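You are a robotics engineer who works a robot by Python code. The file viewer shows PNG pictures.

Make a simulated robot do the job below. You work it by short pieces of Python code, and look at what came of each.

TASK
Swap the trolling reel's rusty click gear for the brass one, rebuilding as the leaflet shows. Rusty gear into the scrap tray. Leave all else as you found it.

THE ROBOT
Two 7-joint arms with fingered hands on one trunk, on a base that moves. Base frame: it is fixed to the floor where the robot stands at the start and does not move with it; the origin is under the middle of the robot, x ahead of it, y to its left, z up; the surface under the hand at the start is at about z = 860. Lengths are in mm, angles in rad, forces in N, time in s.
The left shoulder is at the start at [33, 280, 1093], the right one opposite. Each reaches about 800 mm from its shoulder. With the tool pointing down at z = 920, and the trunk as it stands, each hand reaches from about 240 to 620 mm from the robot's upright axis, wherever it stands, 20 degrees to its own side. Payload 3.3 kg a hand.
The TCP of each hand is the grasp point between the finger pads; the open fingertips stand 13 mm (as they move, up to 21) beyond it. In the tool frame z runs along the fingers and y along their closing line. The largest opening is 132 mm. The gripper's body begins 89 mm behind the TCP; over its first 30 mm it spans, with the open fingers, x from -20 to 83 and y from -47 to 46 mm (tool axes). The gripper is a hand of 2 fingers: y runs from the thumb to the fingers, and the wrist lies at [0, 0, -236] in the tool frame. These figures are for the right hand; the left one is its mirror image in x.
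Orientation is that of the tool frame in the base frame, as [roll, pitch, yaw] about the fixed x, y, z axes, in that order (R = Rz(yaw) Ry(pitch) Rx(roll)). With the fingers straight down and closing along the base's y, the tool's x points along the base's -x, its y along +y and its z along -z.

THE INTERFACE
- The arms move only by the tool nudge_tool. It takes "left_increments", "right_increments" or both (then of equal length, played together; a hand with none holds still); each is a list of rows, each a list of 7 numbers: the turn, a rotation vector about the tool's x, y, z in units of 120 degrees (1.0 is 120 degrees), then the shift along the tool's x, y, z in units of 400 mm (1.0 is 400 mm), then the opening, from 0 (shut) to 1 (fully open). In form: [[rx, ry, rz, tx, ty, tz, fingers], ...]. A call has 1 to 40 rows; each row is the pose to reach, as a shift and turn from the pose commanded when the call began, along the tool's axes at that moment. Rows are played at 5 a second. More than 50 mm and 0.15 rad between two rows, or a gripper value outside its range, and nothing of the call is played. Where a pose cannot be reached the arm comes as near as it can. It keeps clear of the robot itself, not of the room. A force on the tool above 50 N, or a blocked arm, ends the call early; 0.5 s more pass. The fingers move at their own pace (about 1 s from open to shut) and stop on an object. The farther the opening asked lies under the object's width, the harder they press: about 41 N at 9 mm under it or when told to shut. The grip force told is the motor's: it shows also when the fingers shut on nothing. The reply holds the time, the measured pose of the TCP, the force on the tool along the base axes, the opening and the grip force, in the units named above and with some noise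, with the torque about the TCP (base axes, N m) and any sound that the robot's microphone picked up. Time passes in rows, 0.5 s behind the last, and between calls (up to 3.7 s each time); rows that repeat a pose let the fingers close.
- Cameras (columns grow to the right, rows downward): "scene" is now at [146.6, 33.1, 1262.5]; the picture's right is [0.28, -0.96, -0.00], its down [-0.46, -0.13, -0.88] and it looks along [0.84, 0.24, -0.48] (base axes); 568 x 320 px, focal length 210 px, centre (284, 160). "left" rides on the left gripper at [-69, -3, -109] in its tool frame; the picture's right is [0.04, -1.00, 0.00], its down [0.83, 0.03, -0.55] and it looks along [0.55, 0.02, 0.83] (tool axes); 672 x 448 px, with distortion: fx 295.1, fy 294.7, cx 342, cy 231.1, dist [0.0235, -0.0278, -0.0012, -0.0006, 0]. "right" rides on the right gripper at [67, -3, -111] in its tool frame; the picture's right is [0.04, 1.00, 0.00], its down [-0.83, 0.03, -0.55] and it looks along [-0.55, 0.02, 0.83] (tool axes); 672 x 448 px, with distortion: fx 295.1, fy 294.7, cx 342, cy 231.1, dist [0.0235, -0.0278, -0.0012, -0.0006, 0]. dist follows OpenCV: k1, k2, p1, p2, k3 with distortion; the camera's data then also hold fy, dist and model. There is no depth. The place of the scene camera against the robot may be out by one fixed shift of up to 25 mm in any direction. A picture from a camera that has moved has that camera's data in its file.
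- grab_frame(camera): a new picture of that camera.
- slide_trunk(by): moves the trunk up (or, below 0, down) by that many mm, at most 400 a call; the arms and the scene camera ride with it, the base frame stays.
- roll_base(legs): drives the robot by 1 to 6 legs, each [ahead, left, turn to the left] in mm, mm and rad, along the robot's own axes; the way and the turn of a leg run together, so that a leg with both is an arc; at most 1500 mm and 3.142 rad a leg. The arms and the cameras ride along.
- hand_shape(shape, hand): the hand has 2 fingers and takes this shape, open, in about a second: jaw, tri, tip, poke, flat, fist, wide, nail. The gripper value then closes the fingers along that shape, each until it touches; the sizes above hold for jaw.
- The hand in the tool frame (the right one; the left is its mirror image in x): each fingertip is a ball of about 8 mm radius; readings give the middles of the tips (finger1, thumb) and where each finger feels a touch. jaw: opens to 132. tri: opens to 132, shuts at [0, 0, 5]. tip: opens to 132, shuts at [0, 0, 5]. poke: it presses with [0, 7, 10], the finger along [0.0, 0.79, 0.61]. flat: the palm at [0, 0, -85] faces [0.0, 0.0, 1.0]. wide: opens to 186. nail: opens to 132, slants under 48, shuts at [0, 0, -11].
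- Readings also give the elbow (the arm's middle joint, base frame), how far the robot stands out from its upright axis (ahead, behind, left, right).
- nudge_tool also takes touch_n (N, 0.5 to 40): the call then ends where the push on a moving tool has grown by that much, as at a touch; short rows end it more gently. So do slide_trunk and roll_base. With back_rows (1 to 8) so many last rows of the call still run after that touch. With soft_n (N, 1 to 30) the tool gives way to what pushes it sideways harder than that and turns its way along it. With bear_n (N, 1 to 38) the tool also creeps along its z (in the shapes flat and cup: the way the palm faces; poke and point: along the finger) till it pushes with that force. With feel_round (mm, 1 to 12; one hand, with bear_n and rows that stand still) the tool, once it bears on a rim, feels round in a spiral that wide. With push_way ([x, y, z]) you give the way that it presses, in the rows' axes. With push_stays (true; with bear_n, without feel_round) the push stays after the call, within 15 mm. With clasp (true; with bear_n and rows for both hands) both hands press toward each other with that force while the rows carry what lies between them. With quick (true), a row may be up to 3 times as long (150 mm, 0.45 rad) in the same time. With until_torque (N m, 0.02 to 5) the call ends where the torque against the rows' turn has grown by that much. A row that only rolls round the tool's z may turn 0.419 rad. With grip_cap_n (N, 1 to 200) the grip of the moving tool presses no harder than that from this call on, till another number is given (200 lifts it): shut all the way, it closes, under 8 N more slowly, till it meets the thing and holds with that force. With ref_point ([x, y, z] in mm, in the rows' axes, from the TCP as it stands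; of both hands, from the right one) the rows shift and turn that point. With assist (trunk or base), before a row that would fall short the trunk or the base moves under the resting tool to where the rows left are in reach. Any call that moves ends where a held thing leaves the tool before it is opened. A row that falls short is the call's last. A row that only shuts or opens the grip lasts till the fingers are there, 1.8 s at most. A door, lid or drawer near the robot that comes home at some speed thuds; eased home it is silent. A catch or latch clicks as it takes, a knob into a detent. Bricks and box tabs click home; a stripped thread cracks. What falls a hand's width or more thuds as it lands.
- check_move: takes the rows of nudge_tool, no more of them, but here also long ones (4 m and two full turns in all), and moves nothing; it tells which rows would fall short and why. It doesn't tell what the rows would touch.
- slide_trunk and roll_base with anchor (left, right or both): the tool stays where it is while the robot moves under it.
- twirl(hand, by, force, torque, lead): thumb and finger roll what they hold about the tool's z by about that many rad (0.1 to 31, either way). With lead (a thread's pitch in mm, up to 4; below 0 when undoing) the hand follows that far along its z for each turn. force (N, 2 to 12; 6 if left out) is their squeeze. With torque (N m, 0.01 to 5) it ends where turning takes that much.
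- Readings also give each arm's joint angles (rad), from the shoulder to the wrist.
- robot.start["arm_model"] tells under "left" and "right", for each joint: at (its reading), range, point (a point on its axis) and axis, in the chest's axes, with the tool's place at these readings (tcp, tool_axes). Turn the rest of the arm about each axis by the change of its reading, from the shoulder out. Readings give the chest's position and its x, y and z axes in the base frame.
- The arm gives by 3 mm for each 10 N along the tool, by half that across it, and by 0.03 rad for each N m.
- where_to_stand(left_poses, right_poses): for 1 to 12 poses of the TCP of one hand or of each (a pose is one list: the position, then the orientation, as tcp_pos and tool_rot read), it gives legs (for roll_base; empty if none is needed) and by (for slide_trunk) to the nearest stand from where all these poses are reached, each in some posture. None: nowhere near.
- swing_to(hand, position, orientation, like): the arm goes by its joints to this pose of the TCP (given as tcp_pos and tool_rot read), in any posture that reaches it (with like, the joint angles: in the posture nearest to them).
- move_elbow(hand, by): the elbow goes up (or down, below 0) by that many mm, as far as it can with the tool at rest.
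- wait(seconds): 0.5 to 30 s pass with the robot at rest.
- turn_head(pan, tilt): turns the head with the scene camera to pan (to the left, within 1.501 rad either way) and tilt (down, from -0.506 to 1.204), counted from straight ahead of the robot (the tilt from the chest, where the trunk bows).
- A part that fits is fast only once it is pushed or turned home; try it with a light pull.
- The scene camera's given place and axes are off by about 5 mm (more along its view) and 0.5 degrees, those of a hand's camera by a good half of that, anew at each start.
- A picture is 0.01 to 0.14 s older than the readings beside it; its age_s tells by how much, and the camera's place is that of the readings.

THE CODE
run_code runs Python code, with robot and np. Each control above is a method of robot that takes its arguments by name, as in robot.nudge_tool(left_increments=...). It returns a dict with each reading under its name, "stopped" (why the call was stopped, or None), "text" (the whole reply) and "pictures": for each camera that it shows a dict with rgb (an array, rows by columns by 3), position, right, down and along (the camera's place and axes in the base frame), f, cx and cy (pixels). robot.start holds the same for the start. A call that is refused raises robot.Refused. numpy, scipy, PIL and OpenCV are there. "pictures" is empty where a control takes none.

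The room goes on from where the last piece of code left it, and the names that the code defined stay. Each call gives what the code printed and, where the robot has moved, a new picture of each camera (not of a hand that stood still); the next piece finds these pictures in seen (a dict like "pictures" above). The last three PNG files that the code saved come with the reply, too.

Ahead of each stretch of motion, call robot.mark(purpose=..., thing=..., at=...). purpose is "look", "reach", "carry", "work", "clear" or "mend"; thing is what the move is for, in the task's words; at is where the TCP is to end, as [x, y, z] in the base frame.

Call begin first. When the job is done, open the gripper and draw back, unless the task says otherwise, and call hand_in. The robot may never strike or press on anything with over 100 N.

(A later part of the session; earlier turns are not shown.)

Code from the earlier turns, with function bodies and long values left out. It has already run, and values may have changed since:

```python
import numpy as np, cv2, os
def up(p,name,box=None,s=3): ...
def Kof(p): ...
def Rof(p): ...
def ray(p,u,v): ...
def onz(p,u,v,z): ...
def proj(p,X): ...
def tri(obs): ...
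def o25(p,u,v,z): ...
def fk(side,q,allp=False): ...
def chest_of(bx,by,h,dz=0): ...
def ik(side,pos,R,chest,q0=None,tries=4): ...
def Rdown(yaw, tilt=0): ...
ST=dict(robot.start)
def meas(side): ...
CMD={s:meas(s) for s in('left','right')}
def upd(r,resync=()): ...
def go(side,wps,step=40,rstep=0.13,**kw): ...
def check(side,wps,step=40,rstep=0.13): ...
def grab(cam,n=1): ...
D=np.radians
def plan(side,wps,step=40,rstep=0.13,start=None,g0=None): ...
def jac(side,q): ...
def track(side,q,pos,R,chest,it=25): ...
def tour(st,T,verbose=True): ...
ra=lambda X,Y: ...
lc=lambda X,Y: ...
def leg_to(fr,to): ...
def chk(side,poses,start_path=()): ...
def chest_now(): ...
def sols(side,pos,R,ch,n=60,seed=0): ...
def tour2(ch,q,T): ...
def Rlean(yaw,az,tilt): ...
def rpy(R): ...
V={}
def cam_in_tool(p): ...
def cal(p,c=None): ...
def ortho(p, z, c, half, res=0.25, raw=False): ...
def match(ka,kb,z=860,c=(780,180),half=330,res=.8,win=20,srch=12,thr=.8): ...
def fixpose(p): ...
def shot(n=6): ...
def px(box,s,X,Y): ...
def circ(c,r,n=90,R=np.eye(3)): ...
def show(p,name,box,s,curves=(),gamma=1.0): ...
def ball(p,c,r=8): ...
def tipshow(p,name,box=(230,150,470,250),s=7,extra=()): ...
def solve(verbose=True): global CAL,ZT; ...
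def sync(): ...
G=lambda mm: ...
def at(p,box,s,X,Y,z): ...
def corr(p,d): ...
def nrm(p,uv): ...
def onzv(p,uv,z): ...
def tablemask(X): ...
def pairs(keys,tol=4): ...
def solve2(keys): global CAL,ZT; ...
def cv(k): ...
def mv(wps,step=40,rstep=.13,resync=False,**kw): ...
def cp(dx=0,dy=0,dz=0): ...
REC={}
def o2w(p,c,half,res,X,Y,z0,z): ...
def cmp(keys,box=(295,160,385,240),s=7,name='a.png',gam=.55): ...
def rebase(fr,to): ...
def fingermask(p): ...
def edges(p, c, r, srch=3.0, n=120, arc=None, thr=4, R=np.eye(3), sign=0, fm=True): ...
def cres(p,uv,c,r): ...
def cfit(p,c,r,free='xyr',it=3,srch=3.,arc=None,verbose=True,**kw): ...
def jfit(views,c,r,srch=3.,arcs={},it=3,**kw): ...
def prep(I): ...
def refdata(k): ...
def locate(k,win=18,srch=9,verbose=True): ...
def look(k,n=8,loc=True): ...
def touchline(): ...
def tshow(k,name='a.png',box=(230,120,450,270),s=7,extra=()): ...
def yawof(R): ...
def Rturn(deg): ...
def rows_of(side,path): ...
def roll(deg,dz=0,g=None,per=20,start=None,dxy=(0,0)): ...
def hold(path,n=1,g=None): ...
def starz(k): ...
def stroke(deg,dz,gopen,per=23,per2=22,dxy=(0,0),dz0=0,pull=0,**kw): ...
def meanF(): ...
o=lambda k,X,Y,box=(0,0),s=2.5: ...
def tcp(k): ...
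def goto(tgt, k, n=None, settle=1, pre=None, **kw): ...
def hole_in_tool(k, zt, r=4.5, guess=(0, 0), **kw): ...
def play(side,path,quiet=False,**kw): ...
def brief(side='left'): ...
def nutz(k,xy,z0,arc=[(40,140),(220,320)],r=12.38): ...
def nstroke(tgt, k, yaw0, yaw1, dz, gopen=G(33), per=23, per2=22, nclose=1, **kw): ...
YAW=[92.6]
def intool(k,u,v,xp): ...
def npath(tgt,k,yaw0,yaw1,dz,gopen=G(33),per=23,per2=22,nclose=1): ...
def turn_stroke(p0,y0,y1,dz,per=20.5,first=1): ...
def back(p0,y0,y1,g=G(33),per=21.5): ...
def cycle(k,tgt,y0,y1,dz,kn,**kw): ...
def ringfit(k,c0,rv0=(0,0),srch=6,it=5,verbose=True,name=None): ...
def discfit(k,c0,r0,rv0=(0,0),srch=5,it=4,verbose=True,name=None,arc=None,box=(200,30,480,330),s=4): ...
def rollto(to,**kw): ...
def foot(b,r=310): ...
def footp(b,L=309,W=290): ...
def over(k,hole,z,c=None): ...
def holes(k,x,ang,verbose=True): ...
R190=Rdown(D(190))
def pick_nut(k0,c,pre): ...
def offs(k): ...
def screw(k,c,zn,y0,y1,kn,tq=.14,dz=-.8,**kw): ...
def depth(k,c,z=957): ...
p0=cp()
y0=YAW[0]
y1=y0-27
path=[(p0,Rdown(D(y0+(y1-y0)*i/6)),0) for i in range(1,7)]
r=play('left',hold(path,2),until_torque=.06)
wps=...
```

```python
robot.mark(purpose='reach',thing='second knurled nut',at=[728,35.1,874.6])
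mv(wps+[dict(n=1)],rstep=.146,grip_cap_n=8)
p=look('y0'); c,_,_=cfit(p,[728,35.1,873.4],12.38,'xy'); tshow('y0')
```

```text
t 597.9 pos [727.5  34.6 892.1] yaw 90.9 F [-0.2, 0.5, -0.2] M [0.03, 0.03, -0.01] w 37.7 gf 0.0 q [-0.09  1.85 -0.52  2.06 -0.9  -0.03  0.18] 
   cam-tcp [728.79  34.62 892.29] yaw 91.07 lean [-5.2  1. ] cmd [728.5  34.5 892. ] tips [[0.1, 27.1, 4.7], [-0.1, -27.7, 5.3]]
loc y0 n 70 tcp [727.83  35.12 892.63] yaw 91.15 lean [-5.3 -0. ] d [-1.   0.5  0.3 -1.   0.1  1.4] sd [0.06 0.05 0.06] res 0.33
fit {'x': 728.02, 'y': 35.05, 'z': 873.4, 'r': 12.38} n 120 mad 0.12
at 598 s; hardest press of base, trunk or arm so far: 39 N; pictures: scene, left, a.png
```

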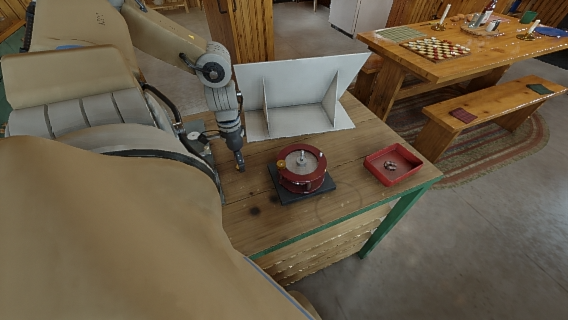

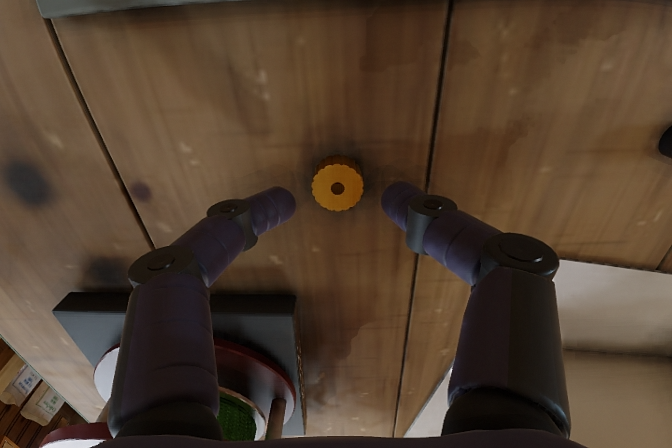

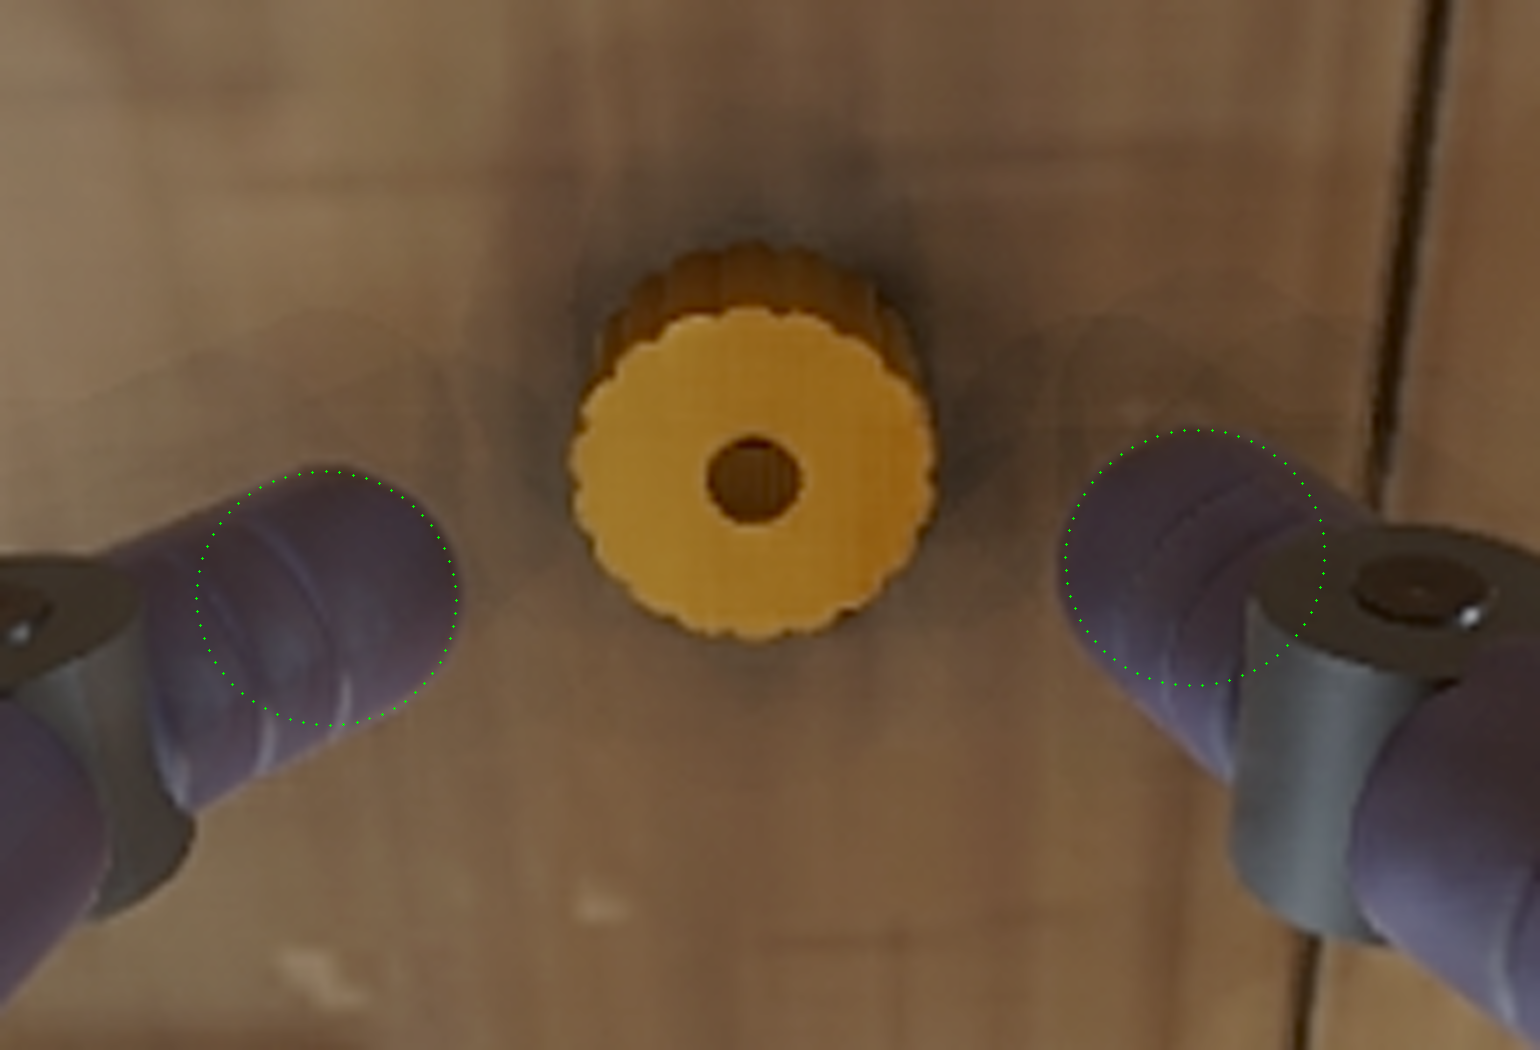

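```python
pick_nut('y0',c,'y'); tshow('yH')
print(hole_in_tool('xH',tcp('xH')[2]-873.3,3.2))
```

```text
t 599.2 pos [727.8  34.2 874.7] yaw 90.9 F [-0.2, 0.1, 0.4] M [-0.01, 0.0, 0.0] w 32.0 gf 0.1 q [-0.13  1.78 -0.49  2.02 -0.91 -0.07  0.15] 
   cam-tcp [728.46  34.33 875.02] yaw 91.00 lean [-1.6 -1.7] cmd [728.69  34.43 874.27] tips [[-0.6, 25.0, 6.3], [0.5, -25.3, 5.3]]
loc yG n 51 tcp [728.35  34.92 875.18] yaw 91.00 lean [-2.8 -1.4] d [-0.1  0.6  0.2  0.3  1.2 -0. ] sd [0.06 0.04 0.06] res 0.30
fit {'x': 728.03, 'y': 35.09, 'z': 873.3, 'r': 12.38} n 120 mad 0.11
[-0.312  0.169 -0.582]
t 600.5 pos [728.7  35.5 874.7] yaw 90.9 F [0.8, -0.1, 0.8] M [0.0, -0.03, -0.03] w 19.1 gf 7.7 q [-0.13  1.78 -0.48  2.02 -0.92 -0.07  0.15] 
   | left_mean force: [0.93, -0.31, 1.51]
   cam-tcp [728.24  34.78 874.41] yaw 91.04 lean [-3.1 -0.3] cmd [728.38  34.6  873.69] tips [[-0.2, 17.7, 4.7], [-0.5, -17.1, 3.7]]
['left_touch: [[-0.5, 13.3, 5.3], [0.0, -10.8, 4.6]]']
loc yH n 51 tcp [728.21  35.61 874.53] yaw 91.02 lean [-2.3  0. ] d [-0.   0.8  0.1  0.3 -0.8 -0.5] sd [0.06 0.04 0.06] res 0.42
nut in tool (array([-0.716,  1.283,  1.228]), np.float64(3.298286332119982))
(array([-0.357,  0.246,  1.099]), np.float64(3.310011090701004))
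at 601 s; hardest press of base, trunk or arm so far: 39 N; pictures: scene, left, a.png
```

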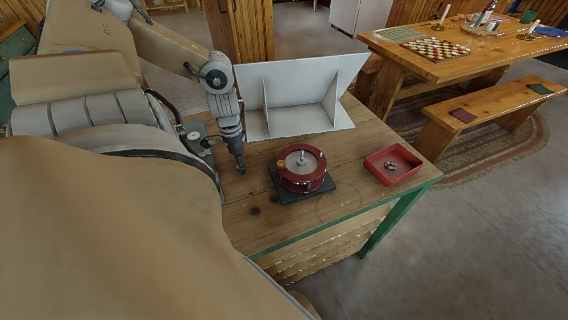

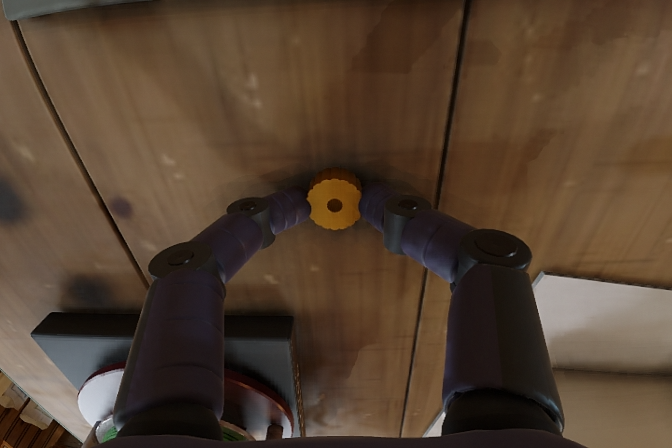

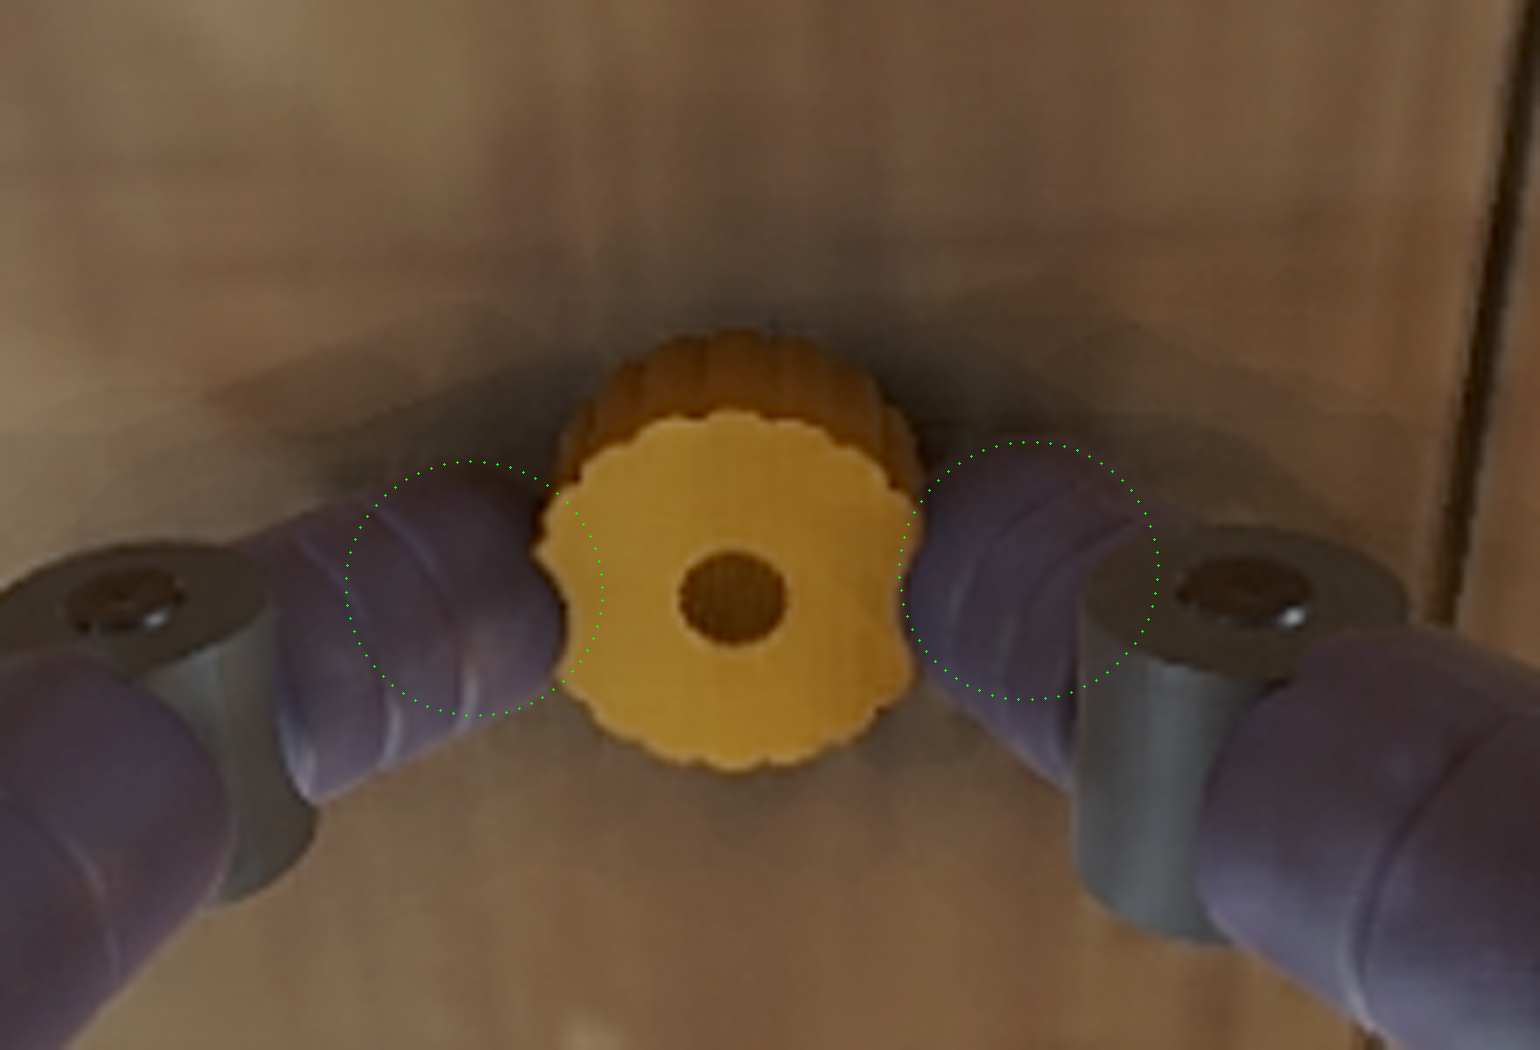

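```python
AX=np.array([837.05,197.8]); S1=np.array([833.9,138.2]); S2=2*AX-S1; print(S2)
wps=[dict(p=cp(0,0,14),n=2),dict(p=[755,85,960],R=Rdown(D(118))),dict(p=[790,205,1003],R=Rdown(D(158))),dict(p=[834,254,990],R=Rdown(D(184))),dict(p=[S2[0],S2[1],976],R=R190,n=2)]
print(len(plan('left',wps,rstep=.146))); t=check('left',wps,rstep=.146)
if 'every row is in reach' in t:
    robot.mark(purpose='carry',thing='second knurled nut',at=[*S2,961.3])
    mv(wps+[dict(n=1)],rstep=.146); touchline()
    p=look('y1'); print(hole_in_tool('y1',1.2,3.2)); print('axle offs',offs('y1')); tshow('y1')
```

```text
[840.2 257.4]
17
every row is in reach
left fingertips at the last pose, as now bent (base frame): [[837.0, 275.0, 972.0], [843.0, 241.0, 973.0]]
t 604.3 pos [840.6 257.4 976.2] yaw -170.1 F [0.5, -0.5, -0.6] M [0.02, -0.01, -0.01] w 17.9 gf 7.9 q [-0.96  2.45  0.66  1.8  -0.98  0.32  2.49] 
   cam-tcp [842.41 258.51 976.72] yaw -169.99 lean [1.1 3.9] cmd [840.2 257.4 976. ] tips [[-0.2, 17.7, 4.7], [0.1, -16.5, 4.8]]
['left_touch: [[0.0, 13.9, 5.5], [0.2, -11.5, 4.1]]']
loc y1 n 76 tcp [841.44 258.4  976.27] yaw 189.93 lean [0.  4.3] d [-1.  -0.1 -0.4  0.4  1.1 -1.3] sd [0.17 0.28 0.12] res 0.18
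(array([-0.654,  1.071,  1.2  ]), np.float64(3.2991671378795573))
axle offs [2.334 0.097]
at 604 s; hardest press of base, trunk or arm so far: 39 N; pictures: scene, left, a.png
```

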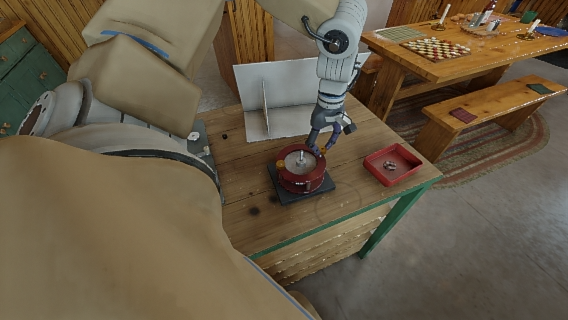

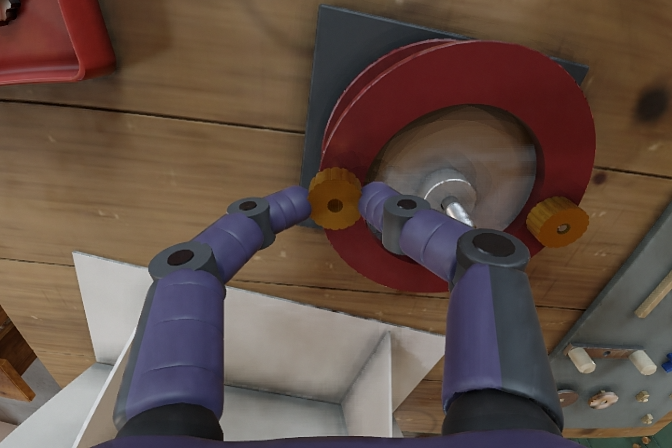

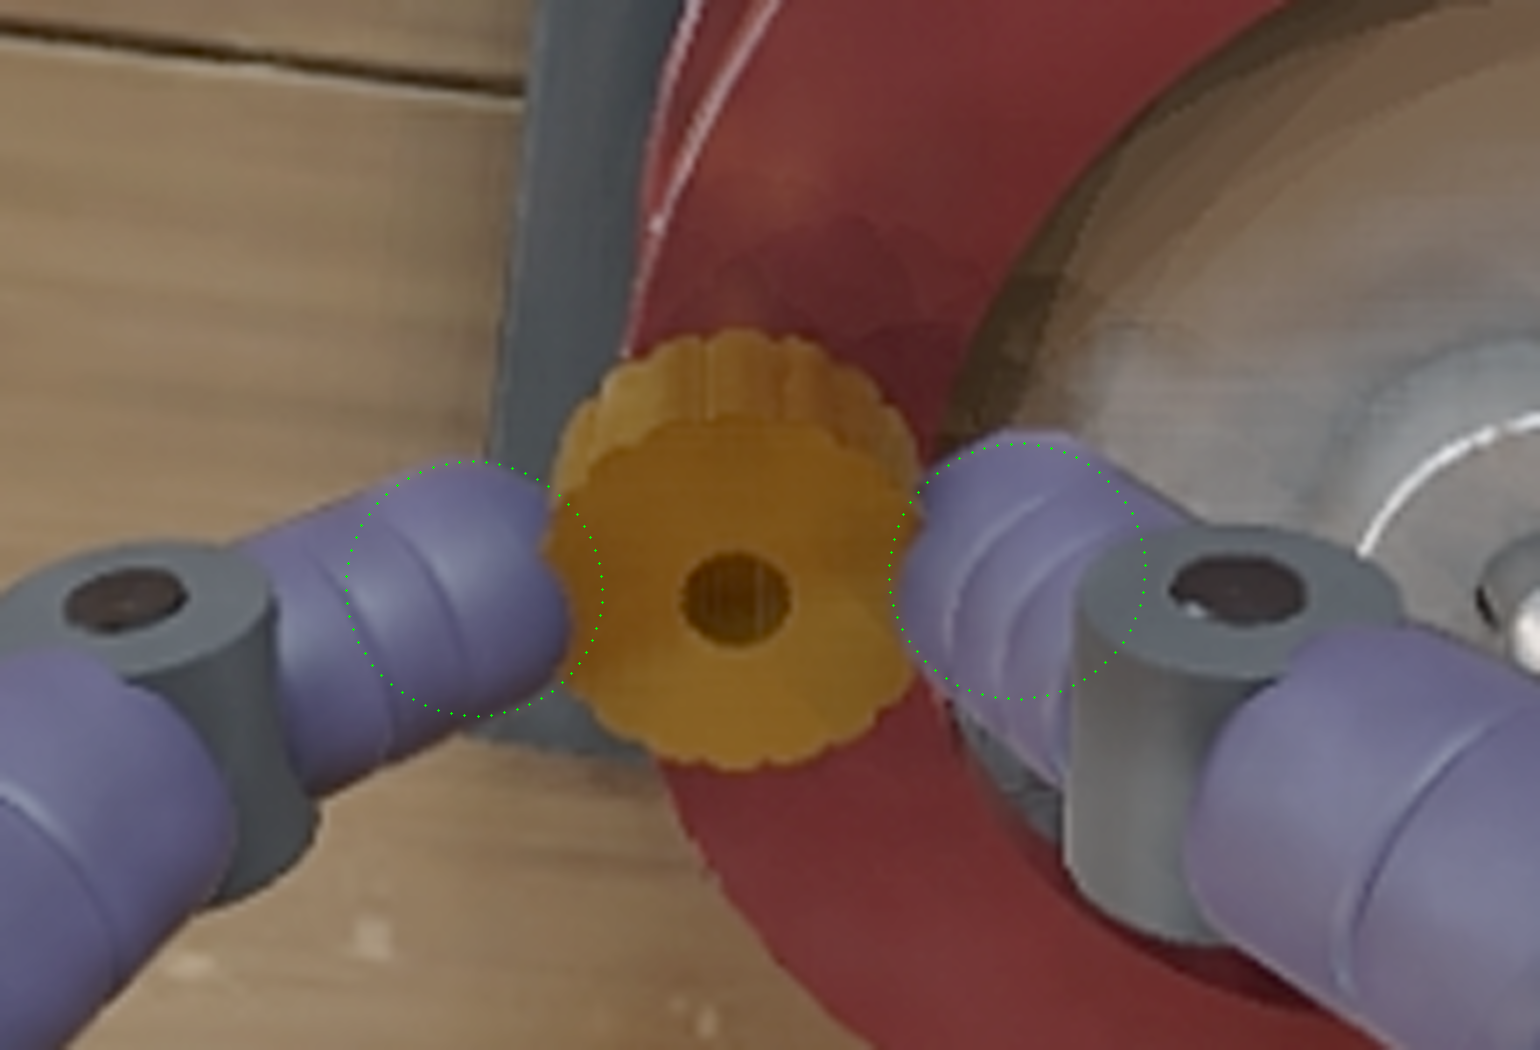

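```python
p=cv('y1')
ro,_,_=cfit(p,[*AX,943.7],71.95,'xy'); ri,_,_=cfit(p,[*AX,943.7],48.05,'xy'); n1,_,_=cfit(p,[*S1,956.8],12.38,'xy'); n1h,_,_=cfit(p,[*S1,956.8],3.3,'xy',fm=False)
print(2*ro[:2]-n1[:2], 2*ri[:2]-n1[:2])
for k in ['v7','x0','x1','x2','x10']:
    try:
        q=cv(k); print(k,tcp(k)); a,_,_=cfit(q,[837.1,196 if k!='x10' else 198,943.7],71.95,'xy'); b,_,_=cfit(q,[837.1,196 if k!='x10' else 198,943.7],48.05,'xy')
    except Exception as e: print(k,e)
show(p,'a.png',(280,0,640,320),4,[(circ(ro,71.95,180),(0,255,0)),(circ(ri,48.05,120),(0,255,0)),(circ(n1,12.38,40),(0,255,0)),(circ([*S2,956.6],2,20),(0,255,255)),(circ([*S2,943.7],3,20),(0,255,255))],gamma=.8)
```

```text
fit {'x': 836.86, 'y': 196.68, 'z': 943.7, 'r': 71.95} n 93 mad 0.18
fit {'x': 837.04, 'y': 197.04, 'z': 943.7, 'r': 48.05} n 71 mad 0.07
fit {'x': 833.61, 'y': 137.98, 'z': 956.8, 'r': 12.38} n 112 mad 0.15
fit {'x': 835.67, 'y': 138.47, 'z': 956.8, 'r': 3.3} n 62 mad 0.30
[840.123 255.378] [840.475 256.095]
v7 [ 836.099  193.811 1010.499]
fit {'x': 836.62, 'y': 196.0, 'z': 943.7, 'r': 71.95} n 119 mad 0.18
fit {'x': 836.67, 'y': 196.1, 'z': 943.7, 'r': 48.05} n 113 mad 0.07
x0 [789.101  45.581 892.601]
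fit {'x': 825.72, 'y': 175.81, 'z': 943.7, 'r': 71.95} n 9 mad 0.09
fit {'x': 825.83, 'y': -42.05, 'z': 943.7, 'r': 48.05} n 5 mad 0.17
x1 [834.751 135.536 975.293]
fit {'x': 836.61, 'y': 195.75, 'z': 943.7, 'r': 71.95} n 74 mad 0.15
fit {'x': 836.38, 'y': 195.98, 'z': 943.7, 'r': 48.05} n 87 mad 0.08
x2 [833.844 135.987 972.226]
fit {'x': 836.59, 'y': 195.87, 'z': 943.7, 'r': 71.95} n 76 mad 0.16
fit {'x': 836.34, 'y': 196.1, 'z': 943.7, 'r': 48.05} n 86 mad 0.08
x10 [833.141 138.01  957.969]
fit {'x': 837.38, 'y': 197.5, 'z': 943.7, 'r': 71.95} n 47 mad 0.10
fit {'x': 837.45, 'y': 197.18, 'z': 943.7, 'r': 48.05} n 64 mad 0.05
at 604 s; hardest press of base, trunk or arm so far: 39 N; pictures: a.png
```

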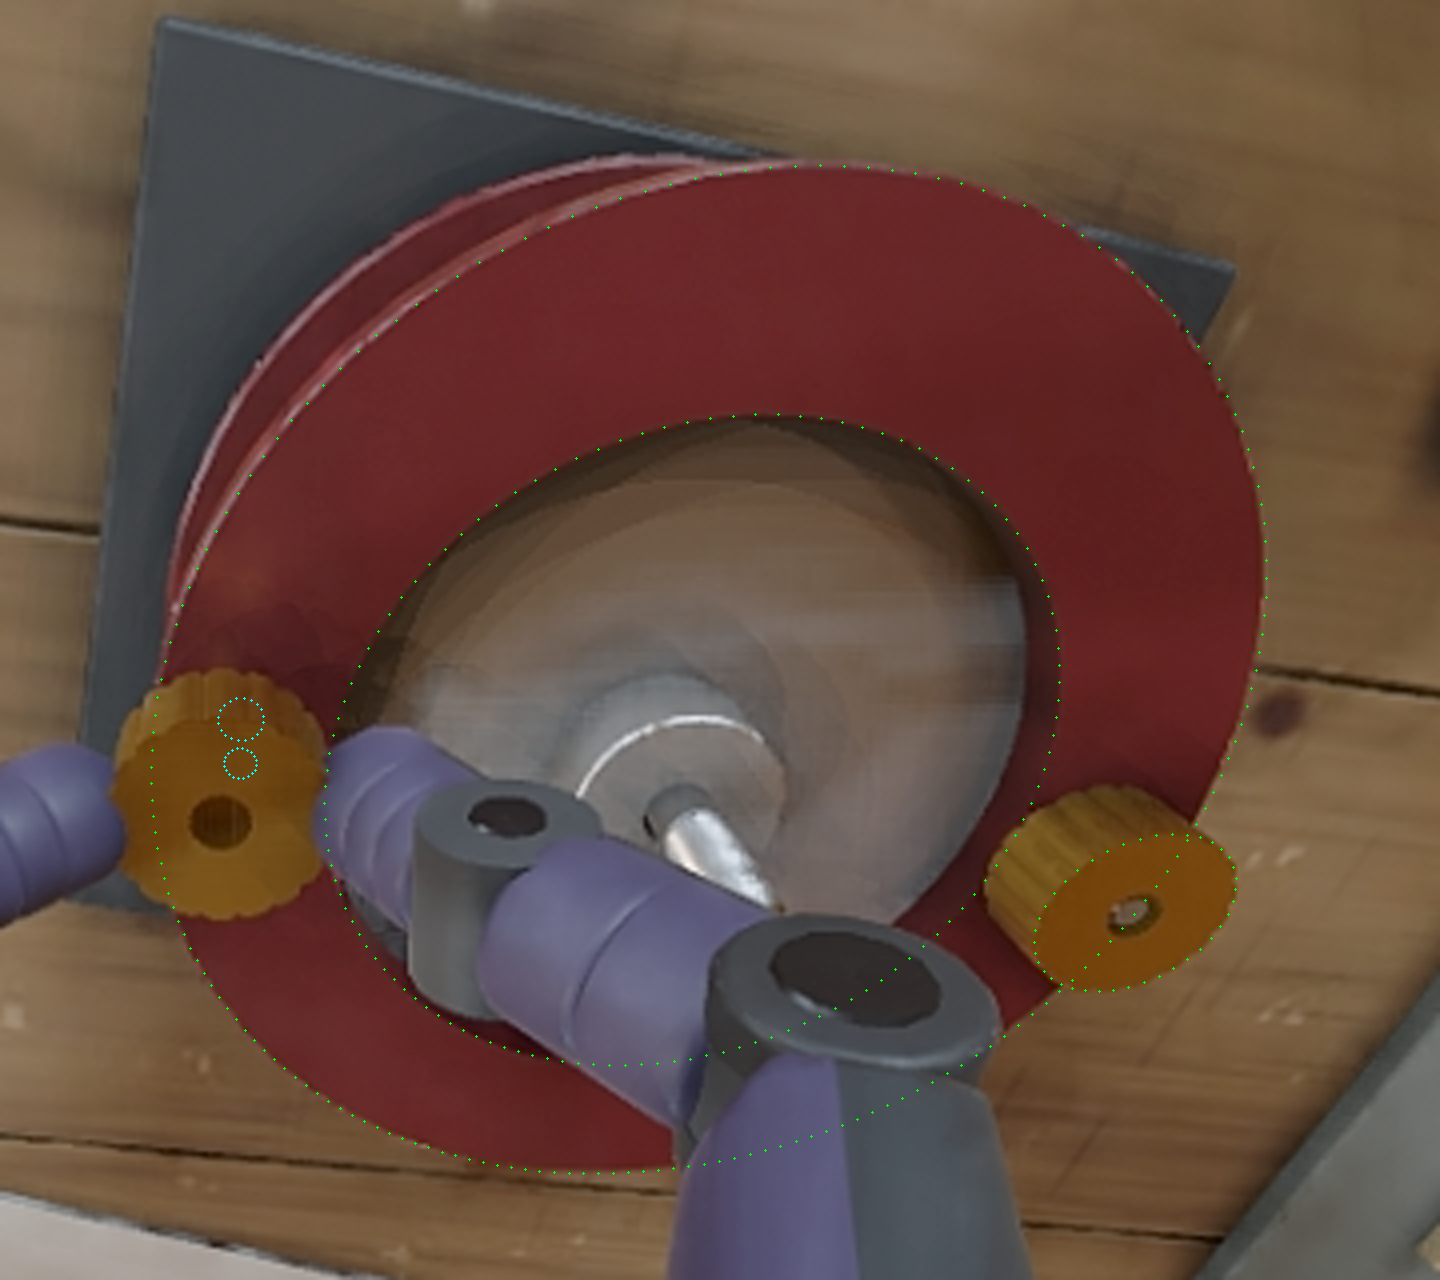

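```python
H=hole_in_tool('y1',1.2,3.2)[0]; S2=np.array([840.4,256.7])
goto(over('y1',H,972.4,S2),'y1')
p=look('y2'); ro,_,_=cfit(p,[*AX,943.7],71.95,'xy'); ri,_,_=cfit(p,[*AX,943.7],48.05,'xy'); n1,_,_=cfit(p,[*S1,956.8],12.38,'xy')
H=hole_in_tool('y2',1.2,3.2)[0]; print(H); S2=(ro[:2]+ri[:2])/2+[3.45,59.8]; print(S2, over('y2',H,972,S2)-tcp('y2'))
```

```text
t 604.8 pos [837.9 253.5 972.3] yaw -170.1 F [0.1, -0.1, -0.4] M [-0.04, 0.03, 0.02] w 17.9 gf 8.1 q [-0.97  2.44  0.65  1.81 -0.97  0.31  2.48] 
   cam-tcp [839.87 253.78 972.71] yaw -170.11 lean [2.7 4.1] cmd [838.7  254.53 972.13] tips [[-0.2, 17.7, 4.7], [0.1, -16.5, 4.8]]
loc y2 n 72 tcp [839.18 254.6  972.37] yaw 189.81 lean [1.3 4.9] d [-0.7  0.8 -0.3  0.8  1.4 -1.4] sd [0.17 0.29 0.12] res 0.21
fit {'x': 837.3, 'y': 197.31, 'z': 943.7, 'r': 71.95} n 84 mad 0.15
fit {'x': 836.97, 'y': 196.91, 'z': 943.7, 'r': 48.05} n 76 mad 0.07
fit {'x': 833.61, 'y': 137.82, 'z': 956.8, 'r': 12.38} n 111 mad 0.16
[-0.658  1.053  1.2  ]
[840.585 256.909] [ 0.935  1.154 -0.37 ]
at 605 s; hardest press of base, trunk or arm so far: 39 N; pictures: scene, left
```

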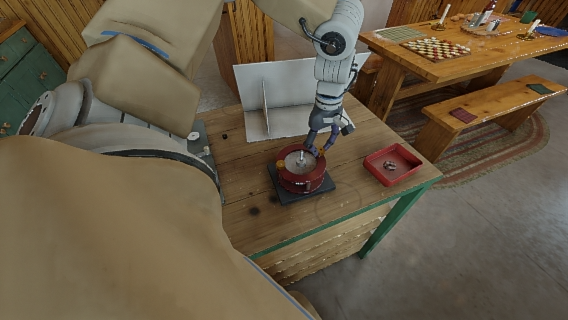

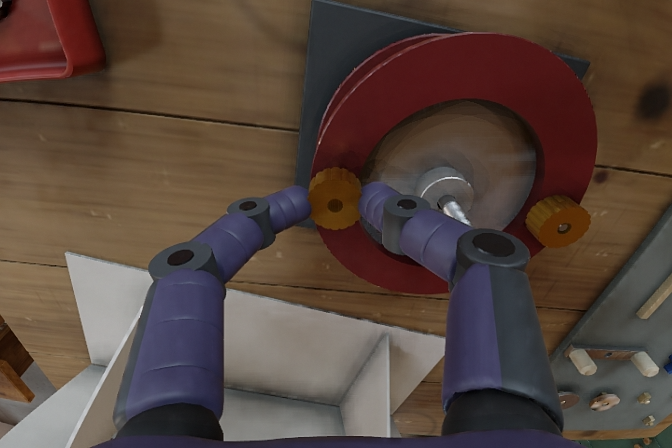

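```python
mv([dict(p=cp(.6,.8,-.3),n=1),dict(n=1)])
p=look('y3'); ro,_,_=cfit(p,[*AX,943.7],71.95,'xy'); ri,_,_=cfit(p,[*AX,943.7],48.05,'xy')
S2=(ro[:2]+ri[:2])/2+[3.4,59.75]; d=over('y3',H,961.2,S2)-tcp('y3'); print(S2,d)
if np.hypot(*d[:2])<1.0:
    mv([dict(p=cp(d[0]*.7,d[1]*.7,-1),n=1),dict(p=cp(d[0]*.7,d[1]*.7,d[2]),step=1.7),dict(n=2)],touch_n=2.5); touchline()
    p=look('y4'); print(hole_in_tool('y4',1.2,3.2)); cfit(p,[*S2,tcp('y4')[2]-1.2],12.38,'xyz'); cmp(['y3','y4'],box=(300,160,380,240),s=9)
```

```text
t 605.3 pos [840.2 255.6 971.4] yaw -170.1 F [-0.6, 0.0, -0.5] M [-0.01, 0.02, 0.01] w 17.9 gf 7.7 q [-0.97  2.44  0.65  1.8  -0.97  0.31  2.48] 
   cam-tcp [840.68 256.14 970.2 ] yaw -170.08 lean [2.7 5. ] cmd [839.3  255.33 971.83] tips [[-0.2, 17.7, 4.7], [0.1, -16.5, 4.8]]
loc y3 n 64 tcp [840.18 255.94 971.5 ] yaw 189.81 lean [0.9 4.4] d [-0.5 -0.2  1.3 -0.5  1.8 -1.8] sd [0.18 0.29 0.13] res 0.20
fit {'x': 836.79, 'y': 196.82, 'z': 943.7, 'r': 71.95} n 92 mad 0.18
fit {'x': 836.99, 'y': 197.14, 'z': 943.7, 'r': 48.05} n 76 mad 0.07
[840.289 256.728] [ -0.356  -0.367 -10.295]
t 607.6 pos [838.5 256.9 961.6] yaw -170.3 F [1.5, 2.7, -1.1] M [0.01, -0.01, 0.0] w 17.4 gf 7.9 q [-1.    2.44  0.64  1.8  -0.95  0.29  2.48] STOP stopped in row 9 (left hand): the force on the tool changed by as much as was asked; the commanded pose now li
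   | left_mean force: [1.11, 2.16, -1.2]
   cam-tcp [838.41 255.54 962.22] yaw -170.25 lean [2.3 5.9] cmd [839.05 255.07 961.6 ] tips [[-0.4, 18.9, 5.2], [0.1, -16.5, 4.8]]
['left_touch: [[0.3, 12.7, 4.7], [-0.3, -9.9, 5.2]]']
loc y4 n 62 tcp [838.94 255.97 961.86] yaw 189.77 lean [2.2 6.4] d [ 0.5  0.4 -0.4  0.6  0.1  0.3] sd [0.16 0.29 0.17] res 0.17
(array([-1.01 ,  1.822,  1.2  ]), np.float64(3.2947277034194262))
fit {'x': 839.4, 'y': 257.9, 'z': 960.19, 'r': 12.38} n 68 mad 0.11
at 608 s; hardest press of base, trunk or arm so far: 39 N; pictures: scene, left, a.png
```

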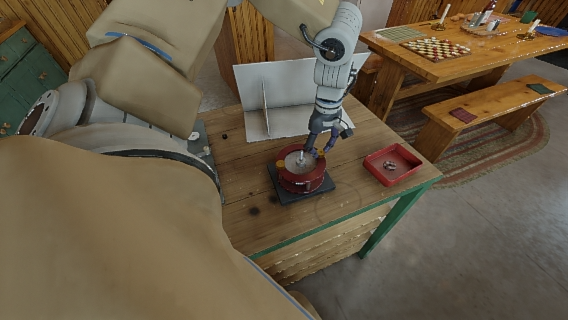

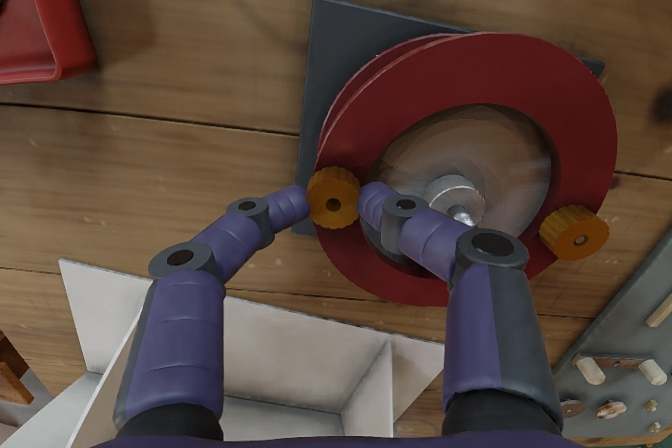

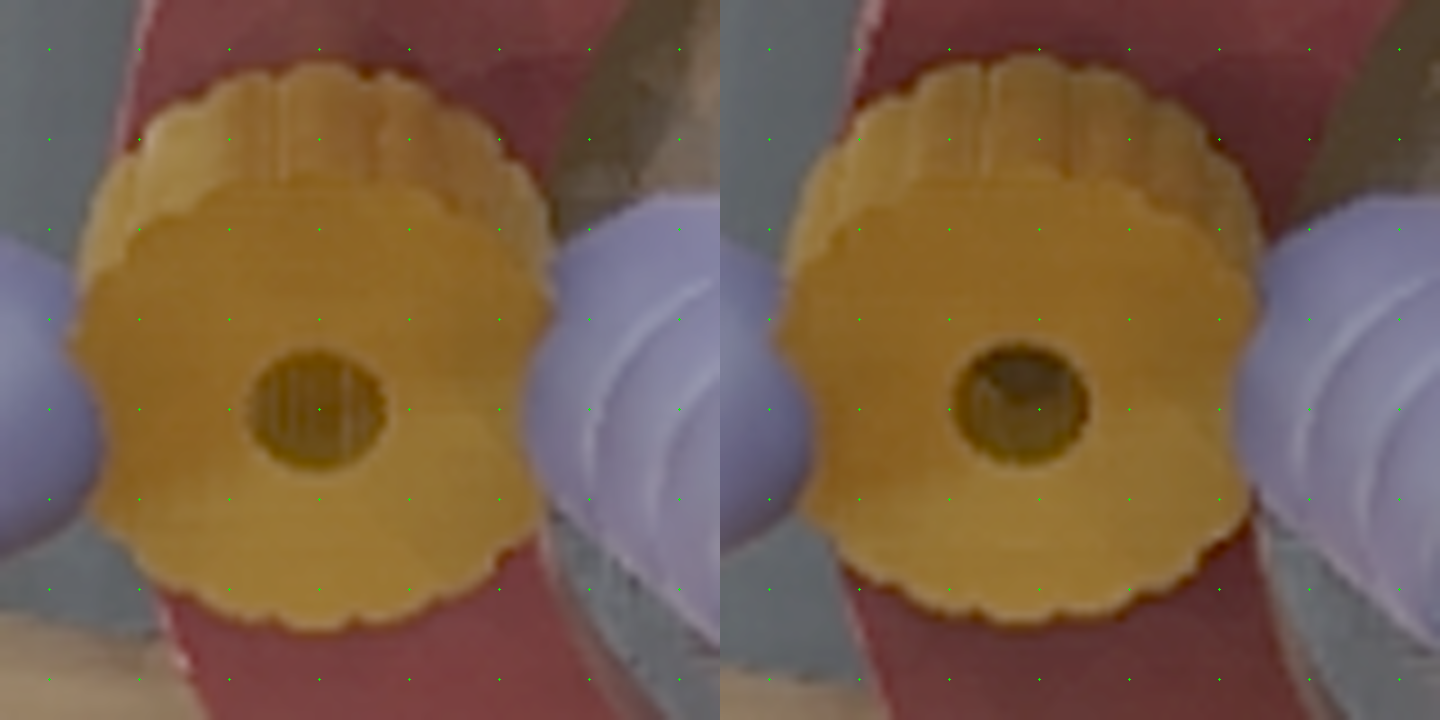

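```python
S2=np.array([839.7,257.9]); robot.mark(purpose='work',thing='second knurled nut',at=[*S2,958.2])
pc=cp(*(np.r_[S2,961.2]-tcp('y4'))); print(pc)
Hh=np.array([-.6,.9,0]); y0,y1=190,-70; m=13
path=[(pc-Rdown(D(y0+(y1-y0)*i/m))@Hh+[0,0,-.9*i/m],Rdown(D(y0+(y1-y0)*i/m)),0) for i in range(0,m+1)]
r=play('left',hold(path,1),until_torque=.14); touchline(); YAW[0]=y1
p=look('y5',4); cc,_,_=cfit(p,[*S2,959.4],12.38,'xyz'); print(offs('y5')); depth('y5',S2,959.4)
```

```text
[839.811 257.003 960.942]
t 610.8 pos [841.7 256.3 959.4] yaw -70.4 F [1.0, 0.9, 0.1] M [0.02, -0.01, 0.03] w 17.6 gf 8.1 q [-0.95  2.5   0.53  1.81 -0.84  0.32 -2.01] 
['left_touch: [[0.9, 13.4, 4.8], [-0.2, -10.1, 4.3]]']
loc y5 n 59 tcp [841.23 257.84 960.78] yaw 289.63 lean [-1.4  5.9] d [ 0.4 -0.5 -0.4 -1.3  1.3 -0.2] sd [0.2  0.12 0.17] res 0.21
fit {'x': 839.9, 'y': 257.92, 'z': 958.99, 'r': 12.38} n 68 mad 0.14
[-0.137  0.779]
y5 top [839.88 257.91 958.99] hole r 3.31 stud r 7453.88 stud below top -113.59 120 2
at 611 s; hardest press of base, trunk or arm so far: 39 N; pictures: scene, left
```

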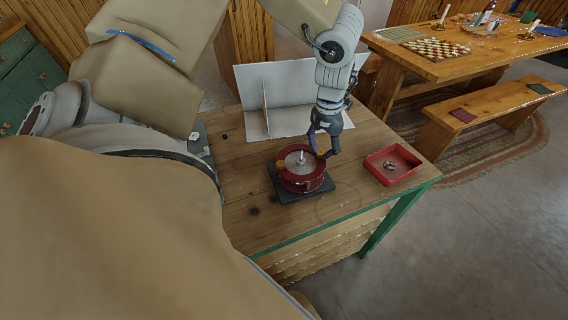

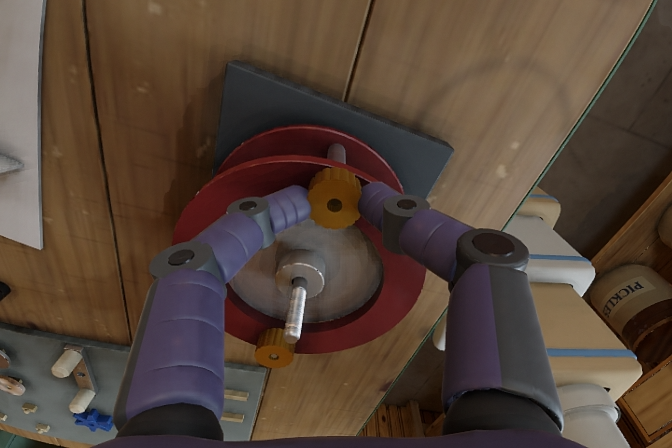

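```python
ok,cc=screw('y5',[839.8,257.9],959.3,190,-70,'y6'); print(ok,offs('y6')); depth('y6',cc,cc[2]); cmp(['y5','y6'],box=(300,160,380,240),s=9)
```

```text
back: dt 3.9 w 32.5 F [0.2, 0.2, -0.3] None
t 618.5 pos [840.7 257.2 958.7] yaw -70.2 F [1.8, 1.7, -0.5] M [0.04, -0.06, 0.05] w 19.9 gf 7.9 q [-0.95  2.5   0.52  1.8  -0.82  0.32 -2.01] 
['left_touch: [[-0.6, 12.0, 5.0], [2.4, -13.7, 6.3]]']
loc y6 n 64 tcp [839.85 257.91 958.57] yaw 289.77 lean [3.4 6.8] d [ 0.3 -0.1  0.7 -1.7  1.9 -1.2] sd [0.19 0.12 0.16] res 0.19
fit {'x': 839.84, 'y': 258.21, 'z': 958.76, 'r': 12.38} n 67 mad 0.14
True [-0.165  0.793]
y6 top [839.83 258.21 958.79] hole r 3.33 stud r 1.67 stud below top 1.83 120 114
at 619 s; hardest press of base, trunk or arm so far: 39 N; pictures: scene, a.png
```

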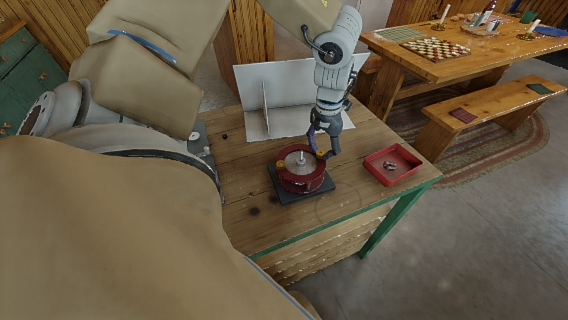

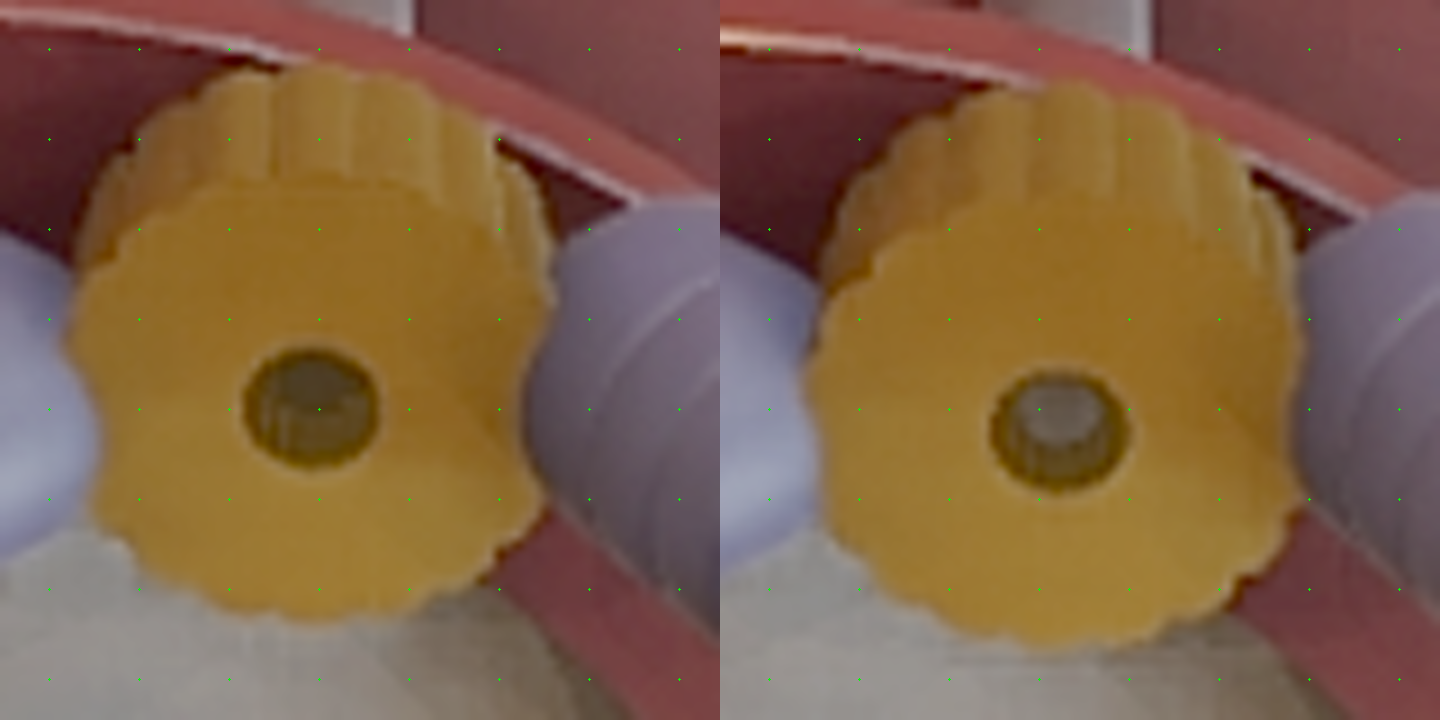

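```python
ok,cc=screw('y6',[840.0,258.2],958.7,190,-70,'y7'); print(ok,offs('y7')); depth('y7',cc,cc[2]); cmp(['y6','y7'],box=(300,160,380,240),s=9)
```

```text
back: dt 3.9 w 34.2 F [0.4, 0.3, 0.5] None
t 626.7 pos [839.1 257.5 959.9] yaw -70.2 F [-0.9, 2.1, 1.0] M [0.03, 0.0, -0.05] w 21.2 gf 3.7 q [-0.96  2.5   0.53  1.8  -0.83  0.32 -2.02] 
['left_touch: [[1.1, 11.8, 5.3], [-1.5, -12.4, 3.7]]']
loc y7 n 60 tcp [839.76 257.98 958.68] yaw 289.85 lean [3.7 4.8] d [-0.5  0.9 -0.4  0.5  1.3 -0.8] sd [0.19 0.11 0.16] res 0.18
fit {'x': 839.92, 'y': 258.05, 'z': 957.76, 'r': 12.38} n 69 mad 0.11
False [-0.088  0.833]
y7 top [839.91 258.09 957.82] hole r 3.36 stud r 1.82 stud below top 1.41 120 120
at 627 s; hardest press of base, trunk or arm so far: 39 N; pictures: scene, a.png
```

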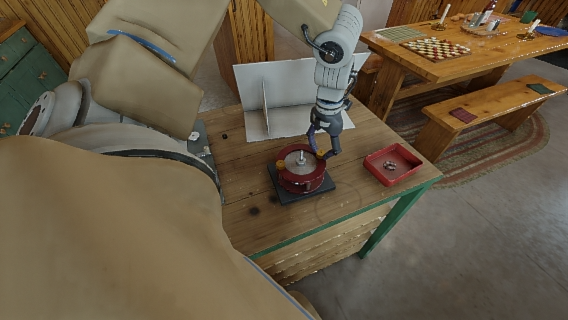

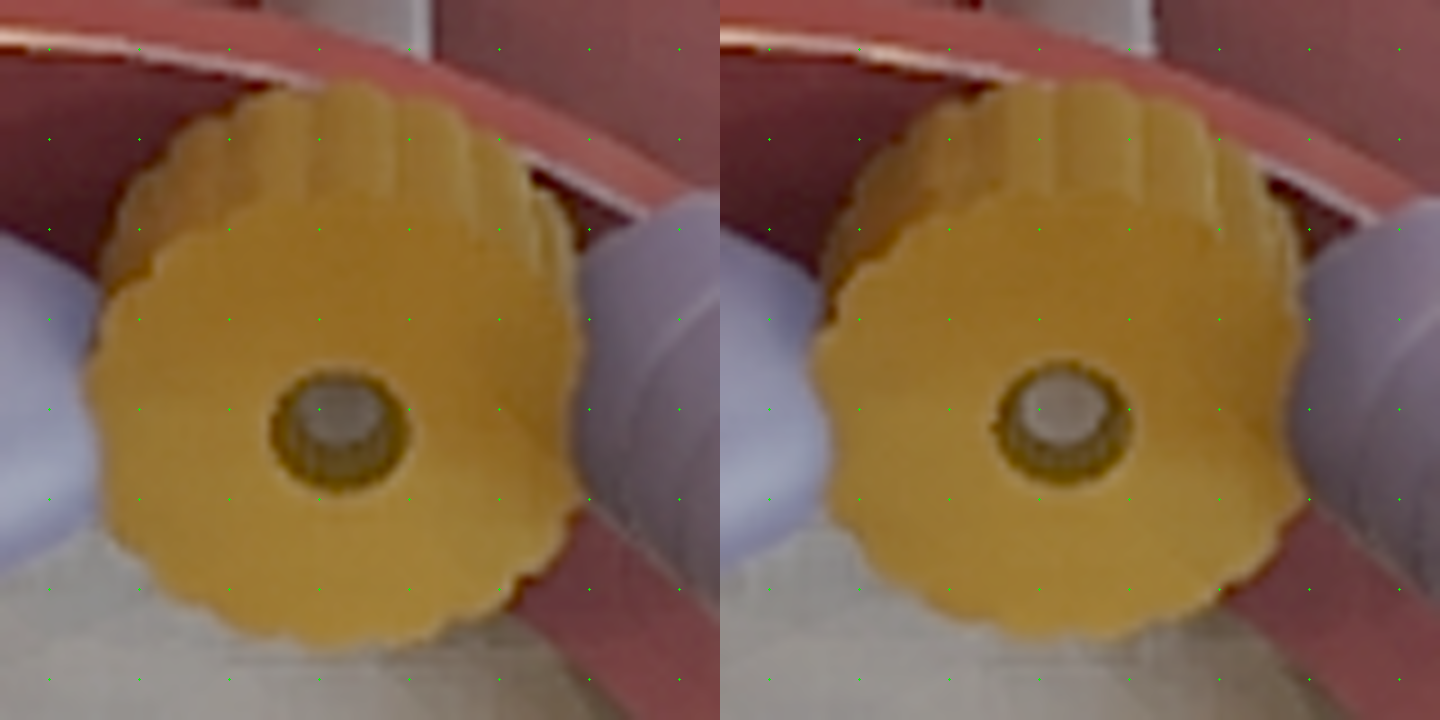

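```python
ok,cc=screw('y7',[840.0,258.2],957.8,190,-70,'y8',grip_cap_n=12); print(ok,offs('y8')); depth('y8',cc,cc[2]); cmp(['y7','y8'],box=(300,160,380,240),s=9)
```

```text
back: dt 3.9 w 34.3 F [-0.2, 0.4, 0.4] None
t 634.8 pos [840.  257.3 958.1] yaw -70.6 F [0.6, 0.7, 0.0] M [0.0, 0.02, 0.01] w 20.3 gf 12.1 q [-0.96  2.51  0.53  1.8  -0.84  0.32 -2.02] 
['left_touch: [[-0.2, 12.0, 4.8], [-0.7, -10.9, 4.1]]']
loc y8 n 60 tcp [839.88 258.4  958.23] yaw 289.58 lean [1.5 2.6] d [ 0.8  0.3 -0.6  0.1  1.5  0.6] sd [0.2  0.11 0.17] res 0.17
fit {'x': 839.86, 'y': 258.05, 'z': 957.08, 'r': 12.38} n 67 mad 0.14
True [-0.133  0.868]
y8 top [839.85 258.05 957.09] hole r 3.34 stud r 1.96 stud below top 0.74 116 120
at 635 s; hardest press of base, trunk or arm so far: 39 N; pictures: scene, a.png
```

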